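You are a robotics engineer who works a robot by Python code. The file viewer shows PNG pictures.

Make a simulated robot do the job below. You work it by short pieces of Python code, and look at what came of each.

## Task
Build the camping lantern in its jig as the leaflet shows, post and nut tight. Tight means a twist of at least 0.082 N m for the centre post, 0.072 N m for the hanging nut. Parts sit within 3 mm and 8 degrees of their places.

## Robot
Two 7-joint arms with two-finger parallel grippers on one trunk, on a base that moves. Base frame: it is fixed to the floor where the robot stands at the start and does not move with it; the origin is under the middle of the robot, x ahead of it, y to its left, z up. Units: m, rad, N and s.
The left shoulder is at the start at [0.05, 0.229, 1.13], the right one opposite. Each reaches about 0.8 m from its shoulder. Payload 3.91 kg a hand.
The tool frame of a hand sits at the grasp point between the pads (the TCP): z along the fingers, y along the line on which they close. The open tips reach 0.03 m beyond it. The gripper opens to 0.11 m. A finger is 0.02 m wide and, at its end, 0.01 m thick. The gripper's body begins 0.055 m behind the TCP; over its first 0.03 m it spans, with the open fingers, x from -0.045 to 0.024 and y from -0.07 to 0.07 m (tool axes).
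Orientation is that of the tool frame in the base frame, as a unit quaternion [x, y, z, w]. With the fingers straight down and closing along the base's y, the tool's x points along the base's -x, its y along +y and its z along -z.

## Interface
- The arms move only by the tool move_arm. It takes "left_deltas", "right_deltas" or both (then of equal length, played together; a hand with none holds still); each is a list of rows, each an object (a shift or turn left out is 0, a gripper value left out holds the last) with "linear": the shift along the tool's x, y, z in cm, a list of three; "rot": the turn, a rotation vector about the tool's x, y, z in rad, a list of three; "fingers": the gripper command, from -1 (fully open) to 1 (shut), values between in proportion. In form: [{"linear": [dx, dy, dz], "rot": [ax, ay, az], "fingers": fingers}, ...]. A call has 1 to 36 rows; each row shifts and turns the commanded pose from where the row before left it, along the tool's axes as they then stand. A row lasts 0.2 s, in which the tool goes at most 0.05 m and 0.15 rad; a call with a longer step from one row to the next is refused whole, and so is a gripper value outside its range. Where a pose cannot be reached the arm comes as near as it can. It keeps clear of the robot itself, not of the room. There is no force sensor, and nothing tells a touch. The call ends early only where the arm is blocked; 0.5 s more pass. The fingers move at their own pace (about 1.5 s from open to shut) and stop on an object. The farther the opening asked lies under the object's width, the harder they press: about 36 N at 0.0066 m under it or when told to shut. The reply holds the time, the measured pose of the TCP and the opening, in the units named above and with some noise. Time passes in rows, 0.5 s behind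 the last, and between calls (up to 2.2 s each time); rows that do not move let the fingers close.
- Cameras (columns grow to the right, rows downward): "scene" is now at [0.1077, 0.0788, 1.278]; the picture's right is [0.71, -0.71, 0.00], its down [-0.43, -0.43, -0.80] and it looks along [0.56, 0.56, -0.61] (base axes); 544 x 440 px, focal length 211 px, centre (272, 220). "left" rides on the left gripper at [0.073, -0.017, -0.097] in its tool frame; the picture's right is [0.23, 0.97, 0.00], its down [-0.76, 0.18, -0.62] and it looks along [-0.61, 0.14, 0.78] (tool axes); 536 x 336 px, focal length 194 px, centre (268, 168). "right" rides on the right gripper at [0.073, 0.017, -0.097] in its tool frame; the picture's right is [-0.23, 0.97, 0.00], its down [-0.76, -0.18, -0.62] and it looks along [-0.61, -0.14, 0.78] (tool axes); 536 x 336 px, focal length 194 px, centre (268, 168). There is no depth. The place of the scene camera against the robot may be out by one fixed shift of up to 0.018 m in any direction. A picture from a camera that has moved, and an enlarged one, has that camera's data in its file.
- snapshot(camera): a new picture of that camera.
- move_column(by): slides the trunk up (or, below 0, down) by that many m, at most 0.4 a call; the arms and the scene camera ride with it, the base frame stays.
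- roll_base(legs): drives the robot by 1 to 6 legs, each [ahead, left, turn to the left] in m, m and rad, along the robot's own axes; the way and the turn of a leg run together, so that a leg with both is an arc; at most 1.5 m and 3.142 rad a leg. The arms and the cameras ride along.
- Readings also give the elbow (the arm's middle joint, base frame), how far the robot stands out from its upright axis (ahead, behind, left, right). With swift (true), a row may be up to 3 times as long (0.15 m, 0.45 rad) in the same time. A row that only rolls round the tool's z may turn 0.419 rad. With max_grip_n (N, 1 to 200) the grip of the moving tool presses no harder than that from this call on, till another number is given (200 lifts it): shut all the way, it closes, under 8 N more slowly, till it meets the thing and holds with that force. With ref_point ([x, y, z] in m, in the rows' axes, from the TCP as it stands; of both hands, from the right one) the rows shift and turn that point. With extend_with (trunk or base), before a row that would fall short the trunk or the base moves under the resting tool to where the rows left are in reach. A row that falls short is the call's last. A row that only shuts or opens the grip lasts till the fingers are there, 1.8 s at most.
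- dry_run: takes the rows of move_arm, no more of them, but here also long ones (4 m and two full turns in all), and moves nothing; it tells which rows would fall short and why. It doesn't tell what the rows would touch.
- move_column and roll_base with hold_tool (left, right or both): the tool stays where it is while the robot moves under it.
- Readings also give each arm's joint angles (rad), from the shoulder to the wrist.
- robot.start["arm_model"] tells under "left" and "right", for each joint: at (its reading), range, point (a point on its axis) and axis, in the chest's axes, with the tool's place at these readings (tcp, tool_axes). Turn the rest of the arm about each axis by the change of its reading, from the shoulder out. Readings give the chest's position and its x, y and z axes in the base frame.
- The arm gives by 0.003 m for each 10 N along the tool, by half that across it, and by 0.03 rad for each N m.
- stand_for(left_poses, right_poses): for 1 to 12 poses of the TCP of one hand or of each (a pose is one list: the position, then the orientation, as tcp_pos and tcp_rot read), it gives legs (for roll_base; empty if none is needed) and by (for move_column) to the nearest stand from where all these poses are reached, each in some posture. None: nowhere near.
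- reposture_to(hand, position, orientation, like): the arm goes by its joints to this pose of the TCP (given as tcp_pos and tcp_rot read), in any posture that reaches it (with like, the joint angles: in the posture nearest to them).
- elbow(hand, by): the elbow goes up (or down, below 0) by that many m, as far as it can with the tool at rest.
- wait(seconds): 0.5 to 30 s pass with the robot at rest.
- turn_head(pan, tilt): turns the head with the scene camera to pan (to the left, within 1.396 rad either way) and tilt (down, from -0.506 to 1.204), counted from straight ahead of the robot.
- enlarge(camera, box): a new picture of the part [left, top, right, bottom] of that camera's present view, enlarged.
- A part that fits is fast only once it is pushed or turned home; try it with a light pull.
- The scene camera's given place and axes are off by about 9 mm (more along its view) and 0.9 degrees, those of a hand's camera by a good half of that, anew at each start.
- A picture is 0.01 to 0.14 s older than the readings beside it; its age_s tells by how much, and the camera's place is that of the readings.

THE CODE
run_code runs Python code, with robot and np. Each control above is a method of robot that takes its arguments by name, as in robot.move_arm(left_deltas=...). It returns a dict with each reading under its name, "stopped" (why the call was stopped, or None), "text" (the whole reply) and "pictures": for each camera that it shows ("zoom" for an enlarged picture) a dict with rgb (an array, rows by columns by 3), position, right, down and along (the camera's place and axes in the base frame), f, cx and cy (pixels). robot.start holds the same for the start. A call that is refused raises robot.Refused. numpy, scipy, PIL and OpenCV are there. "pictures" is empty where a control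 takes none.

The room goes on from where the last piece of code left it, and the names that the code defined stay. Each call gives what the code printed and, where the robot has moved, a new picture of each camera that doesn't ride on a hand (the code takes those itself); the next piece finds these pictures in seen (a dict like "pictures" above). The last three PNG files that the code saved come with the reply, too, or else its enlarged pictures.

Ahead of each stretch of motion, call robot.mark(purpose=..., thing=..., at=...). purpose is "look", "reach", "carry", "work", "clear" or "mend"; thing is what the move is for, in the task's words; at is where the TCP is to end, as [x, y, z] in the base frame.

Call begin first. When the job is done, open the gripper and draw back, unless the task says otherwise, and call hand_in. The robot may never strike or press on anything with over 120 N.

Request:
begin()

```text
The code runs in /workdir/runs/start0.
time: 0.0
left_tcp_pos: [0.319, 0.414, 1.0841]
left_tcp_rot: [0.0, 1.0, 0.001, 0.0]
left_width: 0.1101
left_joint angles: [0.291, 1.806, 0.052, 2.032, 1.936, -1.773, 0.469]
left_elbow: [0.0476, 0.5285, 1.2045]
right_tcp_pos: [0.2846, 0.0485, 1.073]
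right_tcp_rot: [-0.001, 1.0, 0.0, 0.0]
right_width: 0.1103
right_joint angles: [1.738, 0.079, -1.269, 1.904, 1.838, -1.808, 1.883]
right_elbow: [0.3553, -0.2333, 1.1886]
trunk travel left (down, up): [-0.35, 0.153]
robot x, y, heading: [0.0021, -0.0037, 0.0]
stands out: [0.417, 0.295, 0.598, 0.298]
chest position: [-0.0009, -0.0004, 1.1285]
chest axes: [[1.0, 0.0, 0.0], [0.0, 1.0, 0.0], [0.0, 0.0, 1.0]]
head pan, tilt: [0.789, 0.651]
at 0 s; pictures: scene
```

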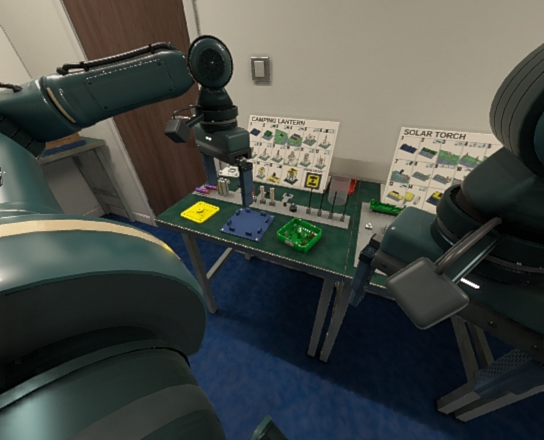

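```python
print(robot.start.keys())
print(robot.start['text'] if 'text' in robot.start else '')
print(robot.start['arm_model'])
p=robot.start['pictures']['scene']
print({k:v for k,v in p.items() if k!='rgb'})
r=robot.enlarge(camera='scene',box=[240,108,345,198])
r=robot.enlarge(camera='scene',box=[170,160,365,270])
print(r['text'])
```

```text
dict_keys(['stopped', 'text', 'time', 'left_tcp_pos', 'left_tcp_rot', 'left_width', 'left_joint angles', 'left_elbow', 'right_tcp_pos', 'right_tcp_rot', 'right_width', 'right_joint angles', 'right_elbow', 'trunk travel left (down, up)', 'robot x, y, heading', 'stands out', 'chest position', 'chest axes', 'head pan, tilt', 'pictures', 'arm_model'])
time: 0.0
left_tcp_pos: [0.319, 0.414, 1.0841]
left_tcp_rot: [0.0, 1.0, 0.001, 0.0]
left_width: 0.1101
left_joint angles: [0.291, 1.806, 0.052, 2.032, 1.936, -1.773, 0.469]
left_elbow: [0.0476, 0.5285, 1.2045]
right_tcp_pos: [0.2846, 0.0485, 1.073]
right_tcp_rot: [-0.001, 1.0, 0.0, 0.0]
right_width: 0.1103
right_joint angles: [1.738, 0.079, -1.269, 1.904, 1.838, -1.808, 1.883]
right_elbow: [0.3553, -0.2333, 1.1886]
trunk travel left (down, up): [-0.35, 0.153]
robot x, y, heading: [0.0021, -0.0037, 0.0]
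stands out: [0.417, 0.295, 0.598, 0.298]
chest position: [-0.0009, -0.0004, 1.1285]
chest axes: [[1.0, 0.0, 0.0], [0.0, 1.0, 0.0], [0.0, 0.0, 1.0]]
head pan, tilt: [0.789, 0.651]
{'left': {'at': [0.29077, 1.80642, 0.05253, 2.03087, 1.93522, -1.77325, 0.46897], 'range': [[-1.15192, 2.96706], [-0.40143, 2.56563], [-2.56563, 2.56563], [0.03491, 2.51327], [-2.86234, 2.86234], [-2.00713, 2.00713], [-3.00197, 3.00197]], 'point': [[0.05, 0.1646, 0.0], [0.05, 0.229, 0.0], [0.0438, 0.3194, 0.0208], [0.0481, 0.5302, 0.076], [0.1391, 0.505, 0.1023], [0.3174, 0.4147, 0.1434], [0.3174, 0.4147, 0.0884]], 'axis': [[0.0, -1.0, 0.0], [0.958, 0.0, 0.2868], [0.0669, -0.9724, -0.2236], [0.3288, 0.233, -0.9152], [-0.8738, 0.4427, -0.2012], [-0.452, -0.892, -0.0001], [-0.0001, 0.0, 1.0]], 'slides': [False, False, False, False, False, False, False], 'tcp': [0.3174, 0.4147, -0.0466], 'tool_axes': [[-1.0, 0.0, -0.0001], [0.0, 1.0, 0.0], [0.0001, 0.0, -1.0]]}, 'right': {'at': [1.73765, 0.07837, -1.26868, 1.90415, 1.83801, -1.80764, 1.88373], 'range': [[-1.15192, 2.96706], [-0.40143, 2.56563], [-2.56563, 2.56563], [0.03491, 2.51327], [-2.86234, 2.86234], [-2.00713, 2.00713], [-3.00197, 3.00197]], 'point': [[0.05, -0.1646, 0.0], [0.05, -0.229, 0.0], [0.1414, -0.2363, 0.0154], [0.3552, -0.2342, 0.0575], [0.3453, -0.1407, 0.0851], [0.2844, 0.048, 0.133], [0.2843, 0.048, 0.078]], 'axis': [[0.0, -1.0, 0.0], [0.1661, 0.0, -0.9861], [0.9831, -0.0783, 0.1656], [-0.1816, -0.2967, 0.9376], [-0.2987, 0.925, 0.2348], [0.9516, 0.3073, 0.0], [-0.0001, 0.0002, -1.0]], 'slides': [False, False, False, False, False, False, False], 'tcp': [0.2843, 0.048, -0.057], 'tool_axes': [[-1.0, 0.0005, 0.0001], [0.0005, 1.0, 0.0002], [-0.0001, 0.0002, -1.0]]}}
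{'position': array([0.1077, 0.0788, 1.278 ]), 'right': array([ 0.7091, -0.7051,  0.    ]), 'down': array([-0.4272, -0.4296, -0.7956]), 'along': array([ 0.561 ,  0.5641, -0.6059]), 'f': 211.0, 'cx': 272.0, 'cy': 220.0, 'age_s': 0.042}
2.79 times; it has an f, cx and cy of its own
at 0 s; pictures: 002_zoom.png, 003_zoom.png
```

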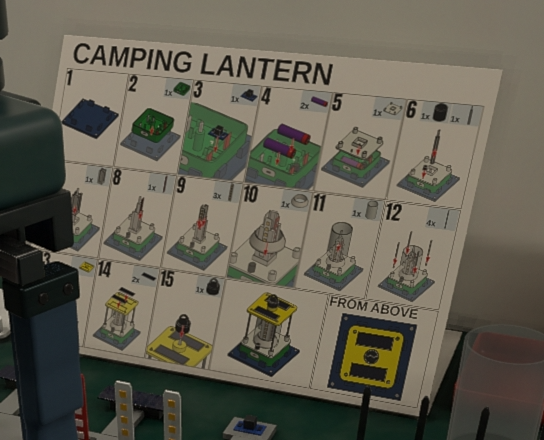

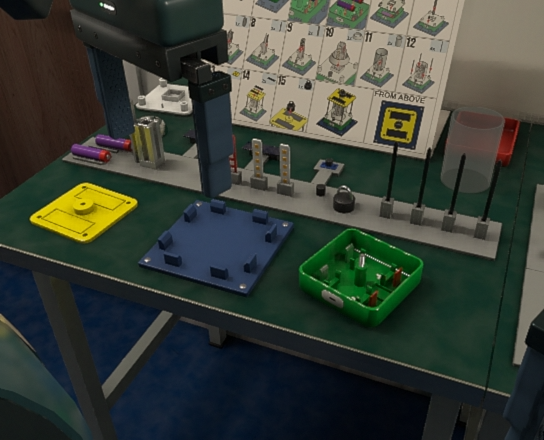

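```python
from PIL import Image
import cv2
def save(pic,name,scale=1):
    im=Image.fromarray(pic['rgb'] if isinstance(pic,dict) else pic)
    if scale!=1: im=im.resize((int(im.width*scale),int(im.height*scale)),Image.LANCZOS)
    im.save(name)
for c in ['left','right']:
    r=robot.snapshot(camera=c)
    p=r['pictures'][c]
    print({k:v for k,v in p.items() if k!='rgb'})
    save(p,c+'.png',2)
save(robot.snapshot(camera='scene')['pictures']['scene'],'scene.png',2)
```

```text
{'position': array([0.2436, 0.3969, 1.1797]), 'right': array([-0.2274,  0.9739,  0.0013]), 'down': array([0.7618, 0.177 , 0.6231]), 'along': array([ 0.6065,  0.1427, -0.7822]), 'f': 194.3, 'cx': 268.0, 'cy': 168.0, 'age_s': 0.043}
{'position': array([0.2099, 0.0665, 1.1716]), 'right': array([ 2.283e-01,  9.736e-01, -8.000e-04]), 'down': array([ 0.7613, -0.1779,  0.6236]), 'along': array([ 0.607 , -0.1431, -0.7817]), 'f': 194.3, 'cx': 268.0, 'cy': 168.0, 'age_s': 0.026}
at 0 s; pictures: left.png, right.png, scene.png
```

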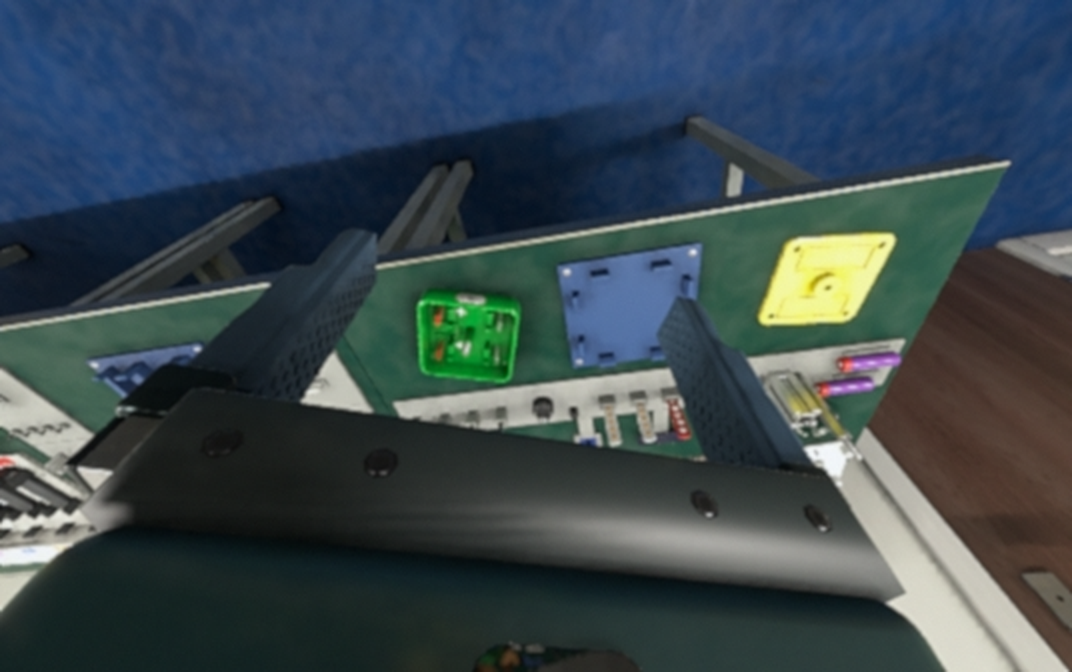

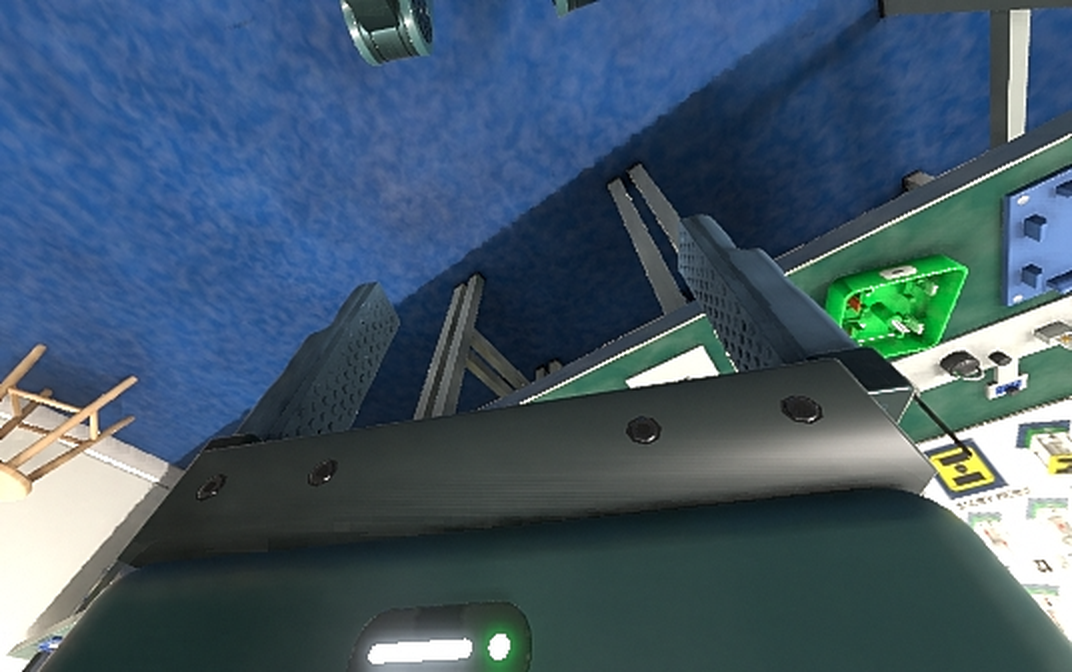

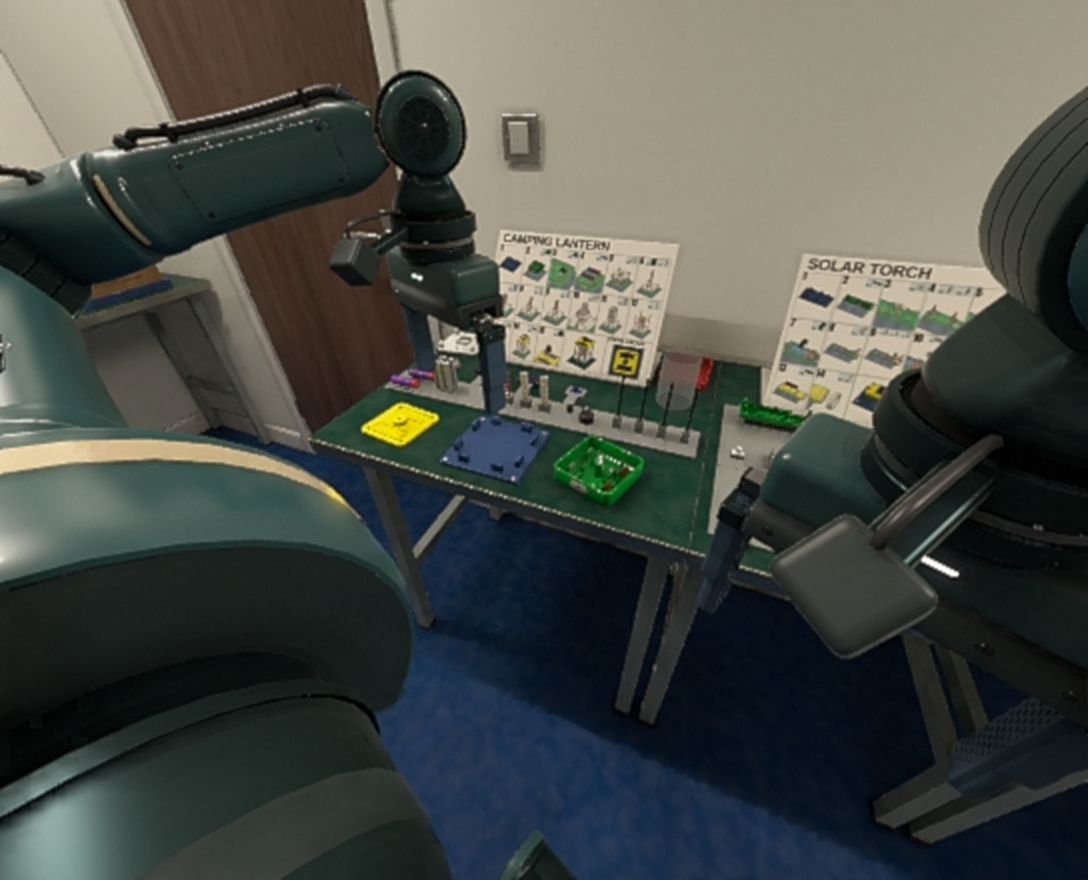

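```python
def zoom(cam,box,name=None,scale=1):
    r=robot.enlarge(camera=cam,box=[int(b) for b in box])
    p=r['pictures']['zoom']
    if name: save(p,name,scale)
    return p
a=zoom('scene',[245,110,345,190],'a.png',2)
print(a['f'],a['cx'],a['cy'],a['rgb'].shape)
b=zoom('scene',[245,118,300,163],'b.png',2)
c=zoom('scene',[285,120,340,165],'c.png',2)
print(b['f'],b['cx'],b['cy'],b['rgb'].shape)
```

```text
1147.8 146.9 600.8 (440, 544, 3)
2063.1 267.1 997.3 (440, 544, 3)
at 0 s; pictures: a.png, b.png, c.png
```

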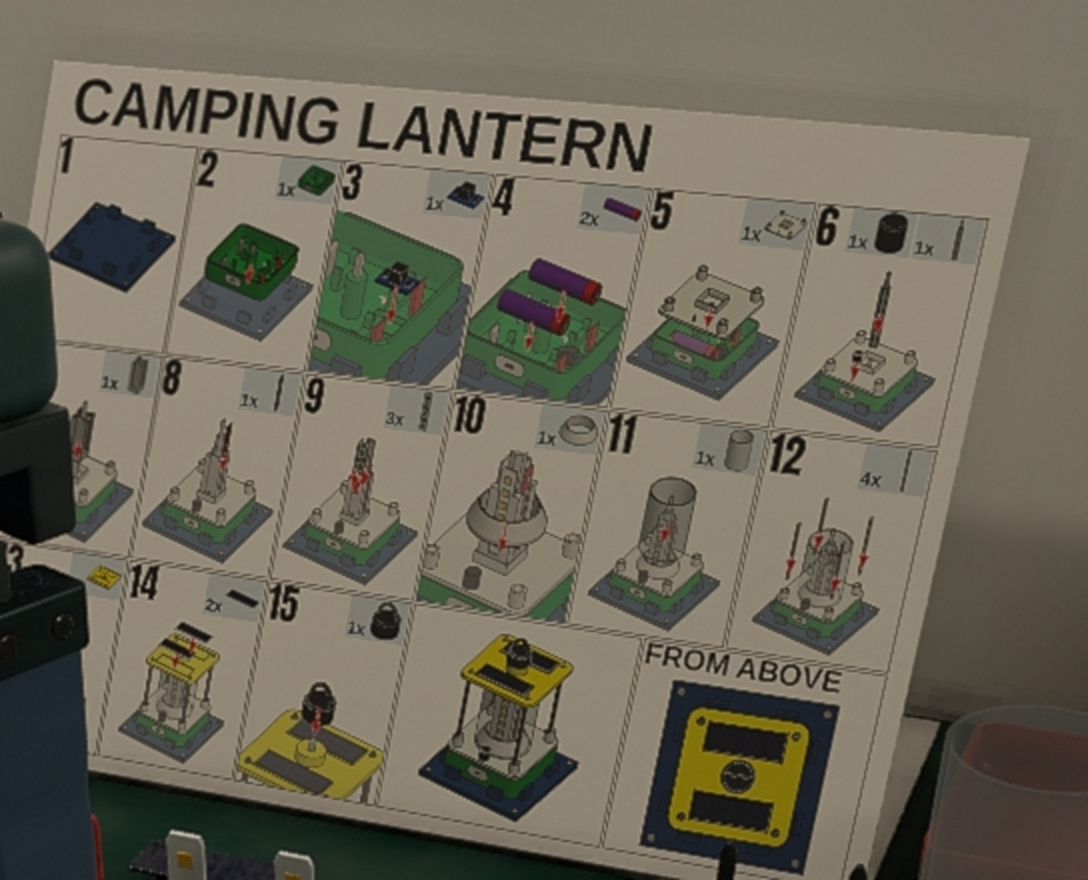

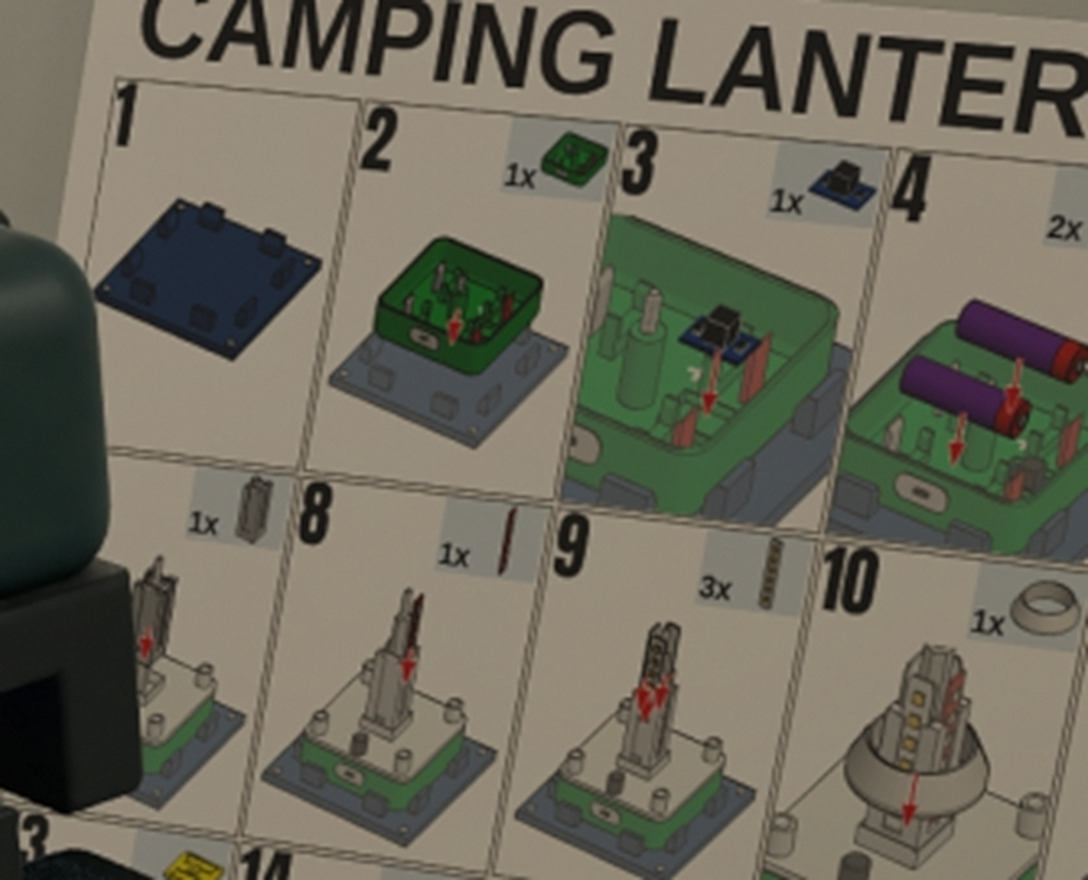

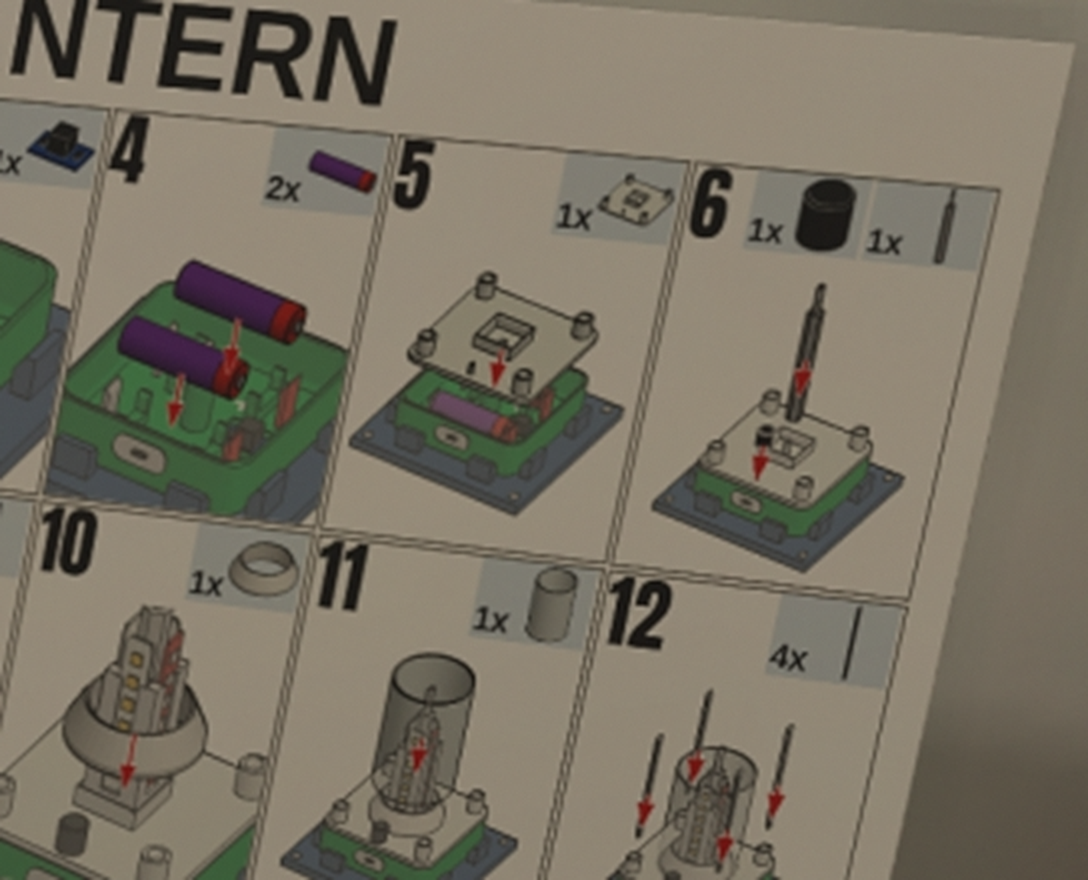

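```python
from scipy.spatial.transform import Rotation as Rot
def ray(p,u,v):
    d=p['along']+p['right']*(u-p['cx'])/p['f']+p['down']*(v-p['cy'])/p['f']
    return np.array(p['position'],float),d/np.linalg.norm(d)
def onz(p,u,v,z):
    o,d=ray(p,u,v); return o+d*(z-o[2])/d[2]
def proj(p,X):
    X=np.asarray(X,float)-p['position']
    z=X@p['along']
    return np.stack([p['cx']+p['f']*(X@p['right'])/z,p['cy']+p['f']*(X@p['down'])/z],-1)
def tri(rays):
    A=np.zeros((3,3));b=np.zeros(3)
    for o,d in rays:
        M=np.eye(3)-np.outer(d,d);A+=M;b+=M@o
    X=np.linalg.solve(A,b)
    return X,[float(np.linalg.norm(np.cross(X-o,d))) for o,d in rays]
np.set_printoptions(precision=4,suppress=True,linewidth=160)
s0=zoom('scene',[150,150,280,255],'a.png',2)
s1=zoom('scene',[260,160,390,265],'b.png',2)
l0=zoom('left',[195,90,465,260],'c.png',2)
```

```text
at 0 s; pictures: a.png, b.png, c.png
```

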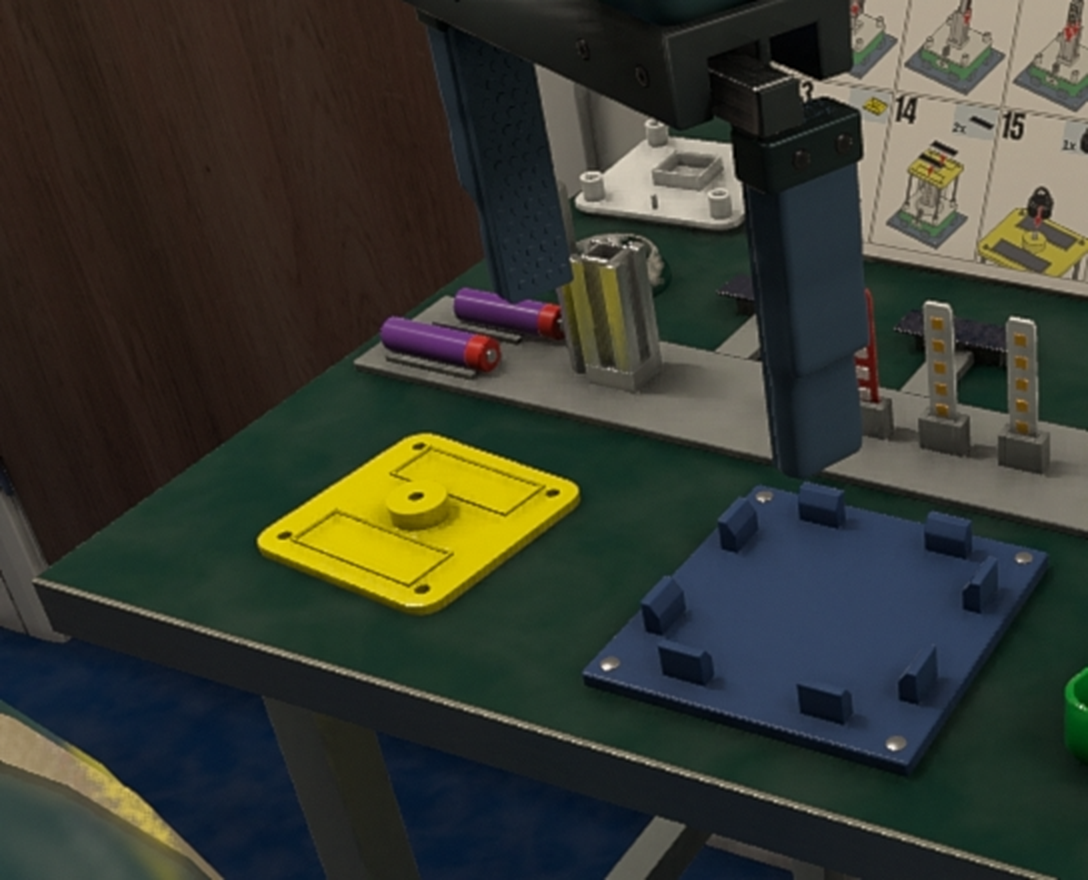

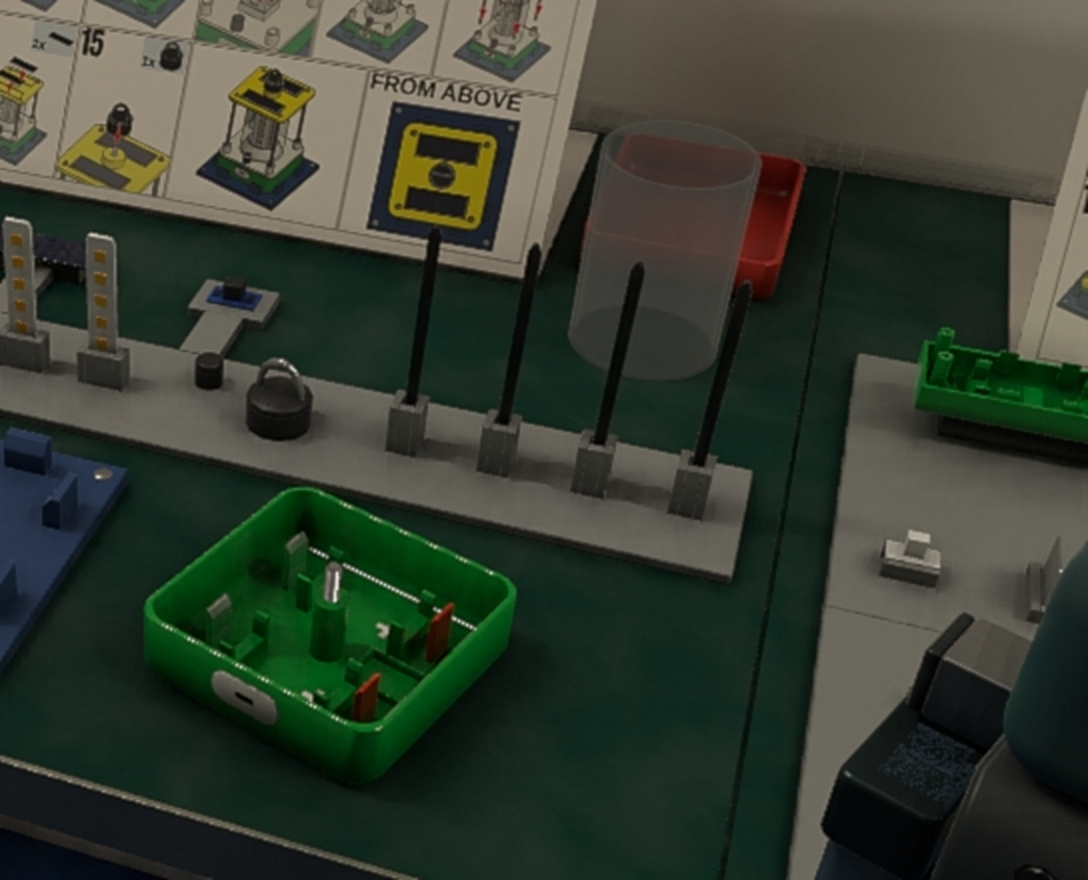

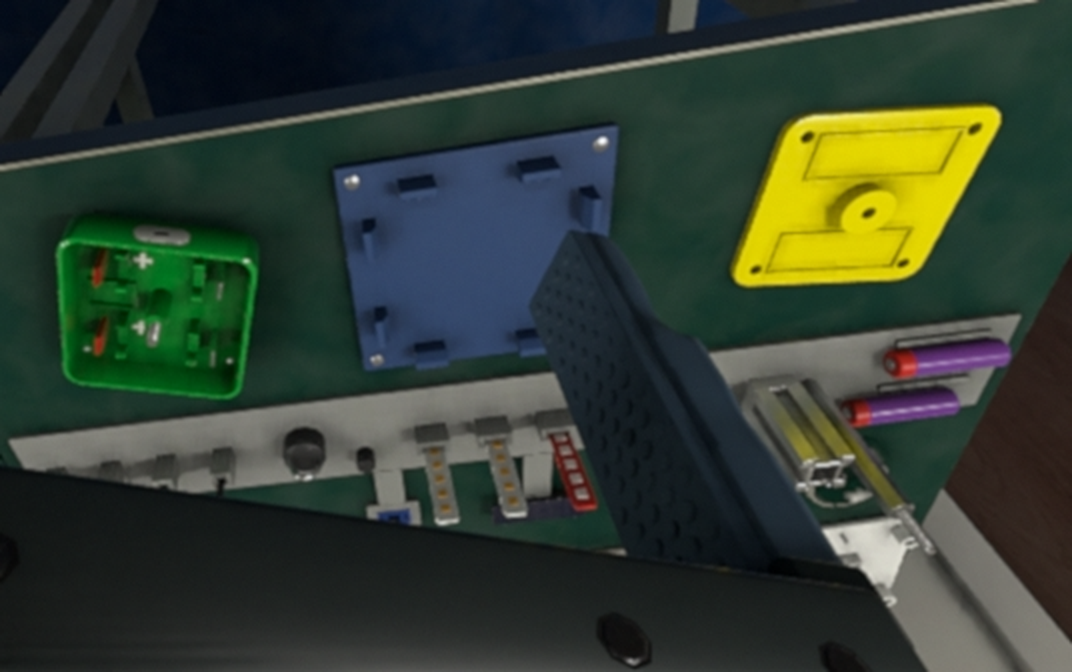

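```python
def r2(p,u,v,s=2): return ray(p,u/s,v/s)
for a,b in [((610,664),(600,144)),((896,743),(351,182)),((1023,558),(377,359)),((415,496),(867,213))]:
    print(tri([r2(s0,*a),r2(l0,*b)]))
z=0.80
for n,(p,u,v) in dict(tc=(s0,35,580),te=(s0,1050,878),jnl=(s0,610,664),jnr=(s0,896,743),jfl=(s0,764,496),jfr=(s0,1023,558),trayl=(s0,355,365),trayr=(s1,732,578),back=(s1,838,172),plate=(s0,690,200),glass=(s1,645,345)).items():
    print(n,onz(p,u/2,v/2,z))
```

```text
(array([0.3855, 0.5989, 0.8079]), [0.0010994814531975828, 0.0010994814531976376])
(array([0.4351, 0.476 , 0.8116]), [0.0011675130764267254, 0.00116751307642669])
(array([0.5562, 0.5277, 0.8114]), [0.0008480930837714791, 0.0008480930837712887])
(array([0.3894, 0.7632, 0.8106]), [0.00101203936479057, 0.0010120393647906761])
tc [0.2398 0.8393 0.8   ]
te [0.4332 0.391  0.8   ]
jnl [0.389  0.6079 0.8   ]
jnr [0.4419 0.4858 0.8   ]
jfl [0.5134 0.6613 0.8   ]
jfr [0.566  0.5383 0.8   ]
trayl [0.4355 0.9136 0.8   ]
trayr [0.7027 0.2982 0.8   ]
back [1.0883 0.4451 0.8   ]
plate [0.6851 0.9536 0.8   ]
glass [0.8387 0.4229 0.8   ]
at 0 s; pictures: none, as the robot has not moved
```

```python
S=robot.start['pictures']['scene']
yaw=np.radians(23.3); n=np.array([np.cos(yaw),np.sin(yaw),0]); t=np.array([-np.sin(yaw),np.cos(yaw),0])
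for nme,(u,v) in dict(fl=(428,625),fr=(625,712),fr2=(648,722),bl=(497,517),cart=(882,822)).items():
    X=onz(S,u/2,v/2,0);print(nme,X,X@n,X@t)
for i in range(4):
    r=robot.snapshot(camera='left'); print(r['text'][:300], r.keys()); print(r['pictures']['left']['position'],r['pictures']['left']['along'])
zoom('scene',[140,200,400,410],'a.png',2)
```

```text
fl [0.3471 0.8413 0.    ] 0.6515195117908154 0.6354004229921661
fr [0.5895 0.2523 0.    ] 0.6412245330356967 -0.0014665441215172333
fr2 [0.6136 0.1948 0.    ] 0.6405846707685248 -0.06378181776412425
bl [0.7953 1.0389 0.    ] 1.1413415586096618 0.639612803871961
cart [ 0.823  -0.2966  0.    ] 0.6385883064796454 -0.5979590358120878
taken dict_keys(['stopped', 'text', 'taken', 'pictures'])
[0.2436 0.3969 1.1797] [ 0.6065  0.1427 -0.7822]
taken dict_keys(['stopped', 'text', 'taken', 'pictures'])
[0.2436 0.3969 1.1797] [ 0.6065  0.1427 -0.7822]
taken dict_keys(['stopped', 'text', 'taken', 'pictures'])
[0.2436 0.3969 1.1797] [ 0.6065  0.1427 -0.7822]
taken dict_keys(['stopped', 'text', 'taken', 'pictures'])
[0.2436 0.3969 1.1797] [ 0.6065  0.1427 -0.7822]
at 0 s; pictures: a.png
```

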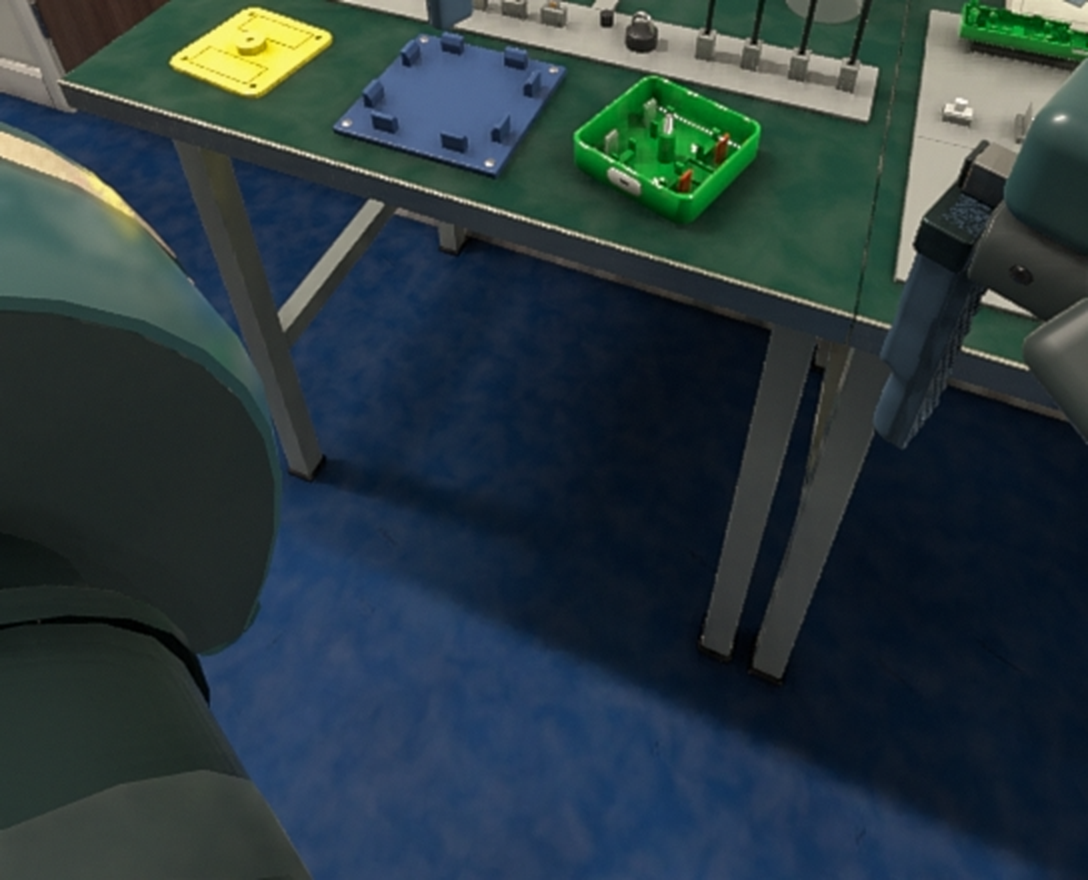

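```python
robot.mark(purpose='look',thing='table with the jig and parts',at=[0.2846,0.0485,1.073])
r=robot.turn_head(pan=0.0,tilt=0.9)
print(r['text'])
```

```text
time: 1.5
left_tcp_pos: [0.319, 0.414, 1.0841]
left_tcp_rot: [0.0, 1.0, 0.001, 0.0]
left_width: 0.1101
left_joint angles: [0.291, 1.806, 0.052, 2.032, 1.936, -1.773, 0.469]
left_elbow: [0.0476, 0.5285, 1.2045]
right_tcp_pos: [0.2846, 0.0486, 1.073]
right_tcp_rot: [-0.001, 1.0, 0.0, 0.0]
right_width: 0.1103
right_joint angles: [1.738, 0.079, -1.269, 1.904, 1.838, -1.808, 1.883]
right_elbow: [0.3553, -0.2333, 1.1886]
trunk travel left (down, up): [-0.35, 0.153]
robot x, y, heading: [0.0021, -0.0037, 0.0]
stands out: [0.417, 0.295, 0.598, 0.298]
chest position: [-0.0009, -0.0004, 1.1285]
chest axes: [[1.0, 0.0, 0.0], [0.0, 1.0, 0.0], [0.0, 0.0, 1.0]]
head pan, tilt: [0.002, 0.901]
at 2 s; pictures: scene
```

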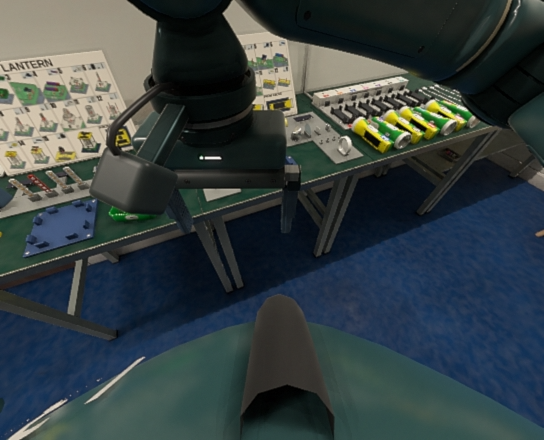

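```python
S1=seen['scene']; print({k:v for k,v in S1.items() if k!='rgb'})
AM=robot.start['arm_model']
def fk(side,q):
    m=AM[side]; R=np.eye(3); p=np.zeros(3); pts=[]
    for i in range(7):
        a=np.array(m['axis'][i]);a=a/np.linalg.norm(a); c=np.array(m['point'][i])
        pts.append(R@c+p)
        Ri=Rot.from_rotvec(a*(q[i]-m['at'][i])).as_matrix()
        p=R@(c-Ri@c)+p; R=R@Ri
    return R@np.array(m['tcp'])+p, R@np.array(m['tool_axes']).T, np.array(pts)
for s in ['left','right']:
    q=np.array(AM[s]['at']); 
    for q4 in [0.035,0.1,0.2,0.3,0.5,2.5]:
        q[3]=q4; P,R,pts=fk(s,q); print(s,q4,np.linalg.norm(pts[5]-pts[1]))
z=zoom('scene',[0,40,170,260],'a.png',2)
print(z['rgb'].shape)
```

```text
{'position': array([0.1239, 0.0001, 1.2522]), 'right': array([ 0.0011, -1.    ,  0.    ]), 'down': array([-0.7836, -0.0008, -0.6213]), 'along': array([ 0.6212,  0.0007, -0.7836]), 'f': 211.0, 'cx': 272.0, 'cy': 220.0, 'age_s': 0.038}
left 0.035 0.6106161659589108
left 0.1 0.6112474615925376
left 0.2 0.610958411978671
left 0.3 0.609142692013127
left 0.5 0.6009532168006967
left 2.5 0.23052919384226225
right 0.035 0.6104866008643403
right 0.1 0.6111201941934947
right 0.2 0.6108349451493672
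right 0.3 0.6090233393071307
right 0.5 0.600842991296739
right 2.5 0.23055316303761839
(440, 544, 3)
at 2 s; pictures: a.png
```

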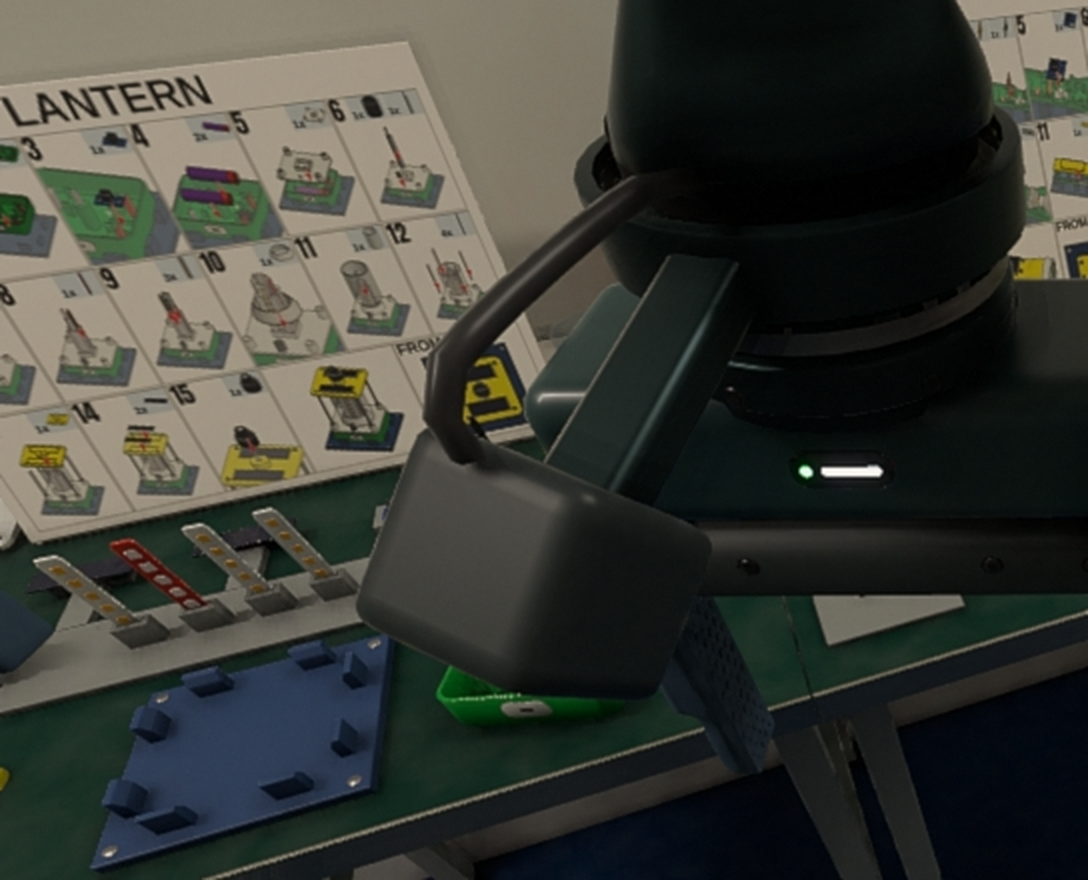

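```python
print(tri([ray(S,268,417),ray(S1,281,295)]))
def Rz(a): return Rot.from_euler('z',a).as_matrix()
def Ry(a): return Rot.from_euler('y',a).as_matrix()
def Rx(a): return Rot.from_euler('x',a).as_matrix()
RD=np.diag([-1.,1,-1])
def pose(p,R): return list(map(float,p))+list(map(float,Rot.from_matrix(R).as_quat()))
def W(nn,tt,z): return n*nn+t*tt+np.array([0,0,z])
Rd=Rz(yaw)@RD
L=[pose(W(.658,.334,.83),Rd),pose(W(.658,.334,1.02),Rd),pose(W(.99,.6,.835),Rd),pose(W(.77,.64,.83),Rd)]
Rr=[pose(W(.658,.334,.83),Rd),pose(W(.937,.056,.9),Rd),pose(W(.66,.15,.83),Rd)]
print(robot.stand_for(left_poses=L,right_poses=Rr)['text'])
```

```text
(array([0.0698, 0.0313, 1.4649]), [0.02844340517292756, 0.0284434051729276])
legs: None
by: None
at 2 s; pictures: scene
```

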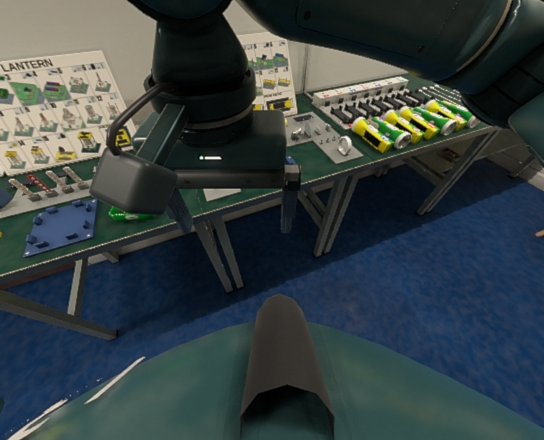

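```python
tgt=W(0.29,0.32,0); th=yaw
V=np.array([[np.sin(th)/th,-(1-np.cos(th))/th],[(1-np.cos(th))/th,np.sin(th)/th]])
al=np.linalg.solve(V,tgt[:2]); print(tgt,al)
robot.mark(purpose='reach',thing='stand at the lantern jig',at=list(map(float,tgt+Rz(yaw)@np.array([0.2846,0.0485,1.073]))))
r=robot.roll_base(legs=[[float(al[0]),float(al[1]),float(th)]])
print(r['text'])
```

```text
[0.1398 0.4086 0.    ] [0.2209 0.3745]
time: 5.5
left_tcp_pos: [0.2743, 0.918, 1.0846]
left_tcp_rot: [-0.202, 0.979, 0.0, 0.0]
left_width: 0.1101
left_joint angles: [0.291, 1.806, 0.052, 2.032, 1.936, -1.773, 0.469]
left_elbow: [-0.0193, 0.9181, 1.2054]
right_tcp_pos: [0.3898, 0.5682, 1.0732]
right_tcp_rot: [-0.202, 0.979, 0.0, 0.0]
right_width: 0.1103
right_joint angles: [1.738, 0.079, -1.269, 1.904, 1.838, -1.808, 1.883]
right_elbow: [0.568, 0.3387, 1.188]
trunk travel left (down, up): [-0.35, 0.153]
robot x, y, heading: [0.1499, 0.4118, 0.408]
stands out: [0.417, 0.295, 0.597, 0.298]
chest position: [0.1487, 0.4115, 1.1306]
chest axes: [[0.9176, 0.3976, 0.0001], [-0.3976, 0.9176, 0.0003], [0.0, -0.0003, 1.0]]
head pan, tilt: [0.002, 0.901]
at 5 s; pictures: scene
```

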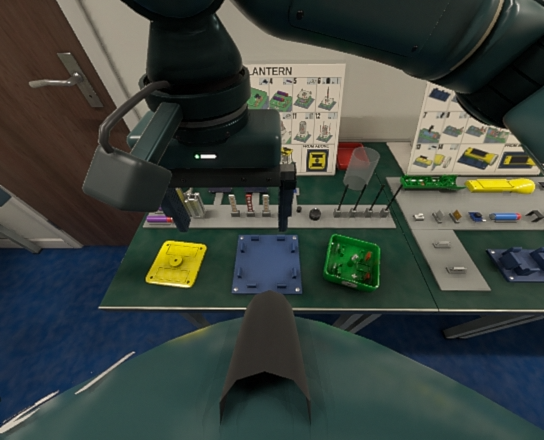

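```python
YAW=0.408; ORG=np.array([0.1487,0.4115,0]); RW=Rz(YAW)
def toW(p): return RW.T@(np.asarray(p,float)-ORG)
def toB(p): return RW@np.asarray(p,float)+ORG
last=r
def wpic(p,cam):
    q=dict(p); q['position']=toW(p['position'])
    for k in ['right','down','along']: q[k]=RW.T@np.asarray(p[k],float)
    q['cam']=cam; q['read']={k:v for k,v in last.items() if k not in('pictures','text')}
    return q
PICS={}
def snap(cam,name=None,scale=2):
    p=wpic(robot.snapshot(camera=cam)['pictures'][cam],cam)
    if name: PICS[name]=p; save(p,name+'.png',scale)
    return p
def zoom(cam,box,name=None,scale=2,show=True):
    p=wpic(robot.enlarge(camera=cam,box=[int(round(b)) for b in box])['pictures']['zoom'],cam)
    if name:
        PICS[name]=p
        if show: save(p,name+'.png',scale)
    return p
snap('left','L1');snap('right','R1')
zoom('scene',[135,160,405,300],'S1')
```

```text
at 5 s; pictures: L1.png, R1.png, S1.png
```

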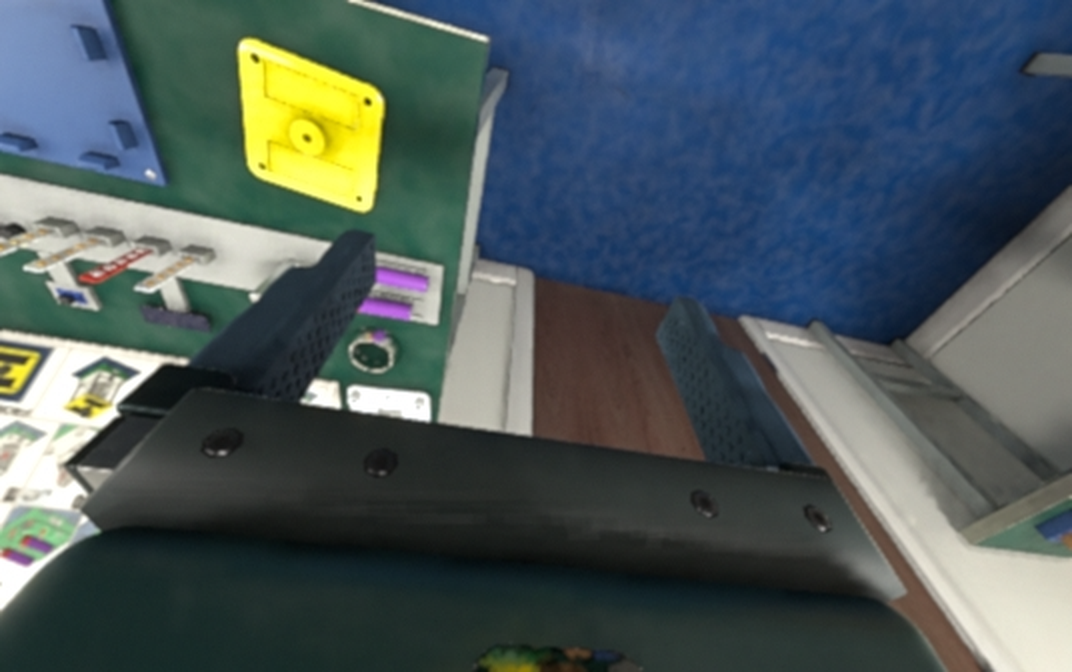

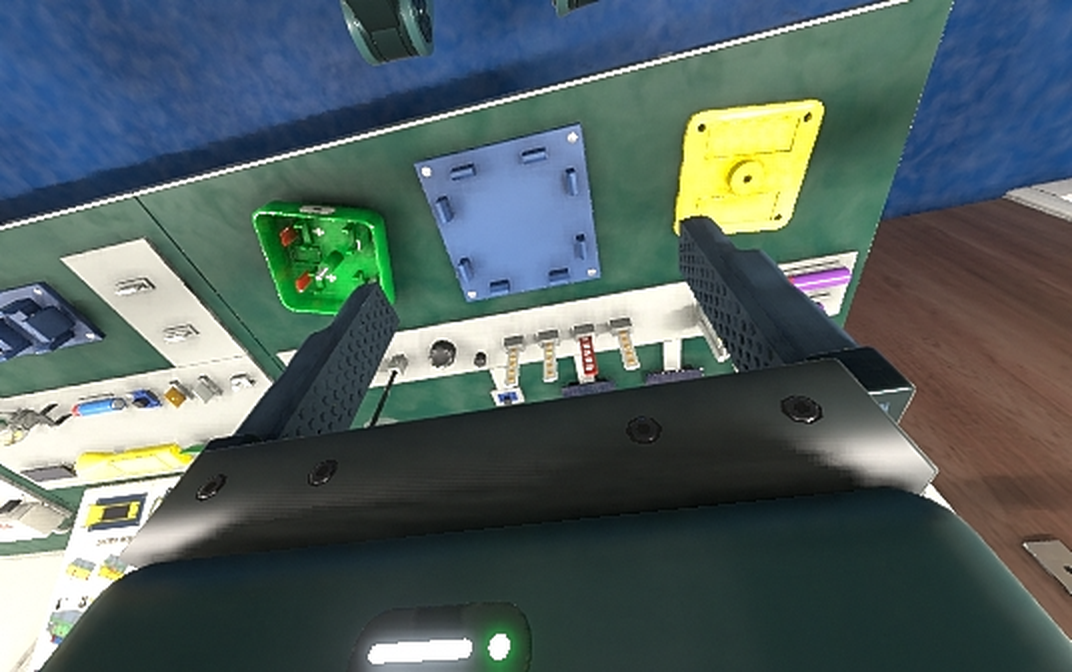

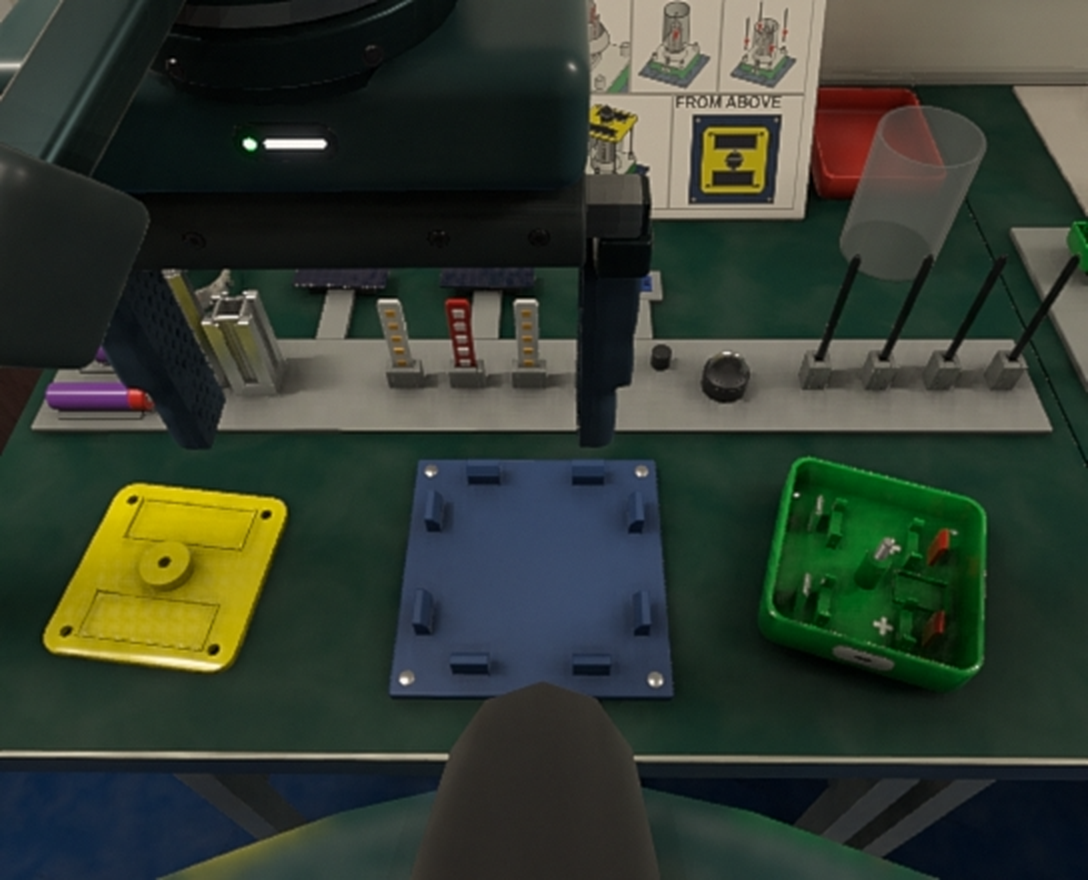

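```python
zoom('scene',[308,225,398,298],'S1tub')
zoom('right',[110,85,230,165],'R1tub')
zoom('scene',[224,228,314,301],'S1jig')
```

```text
at 5 s; pictures: S1tub.png, R1tub.png, S1jig.png
```

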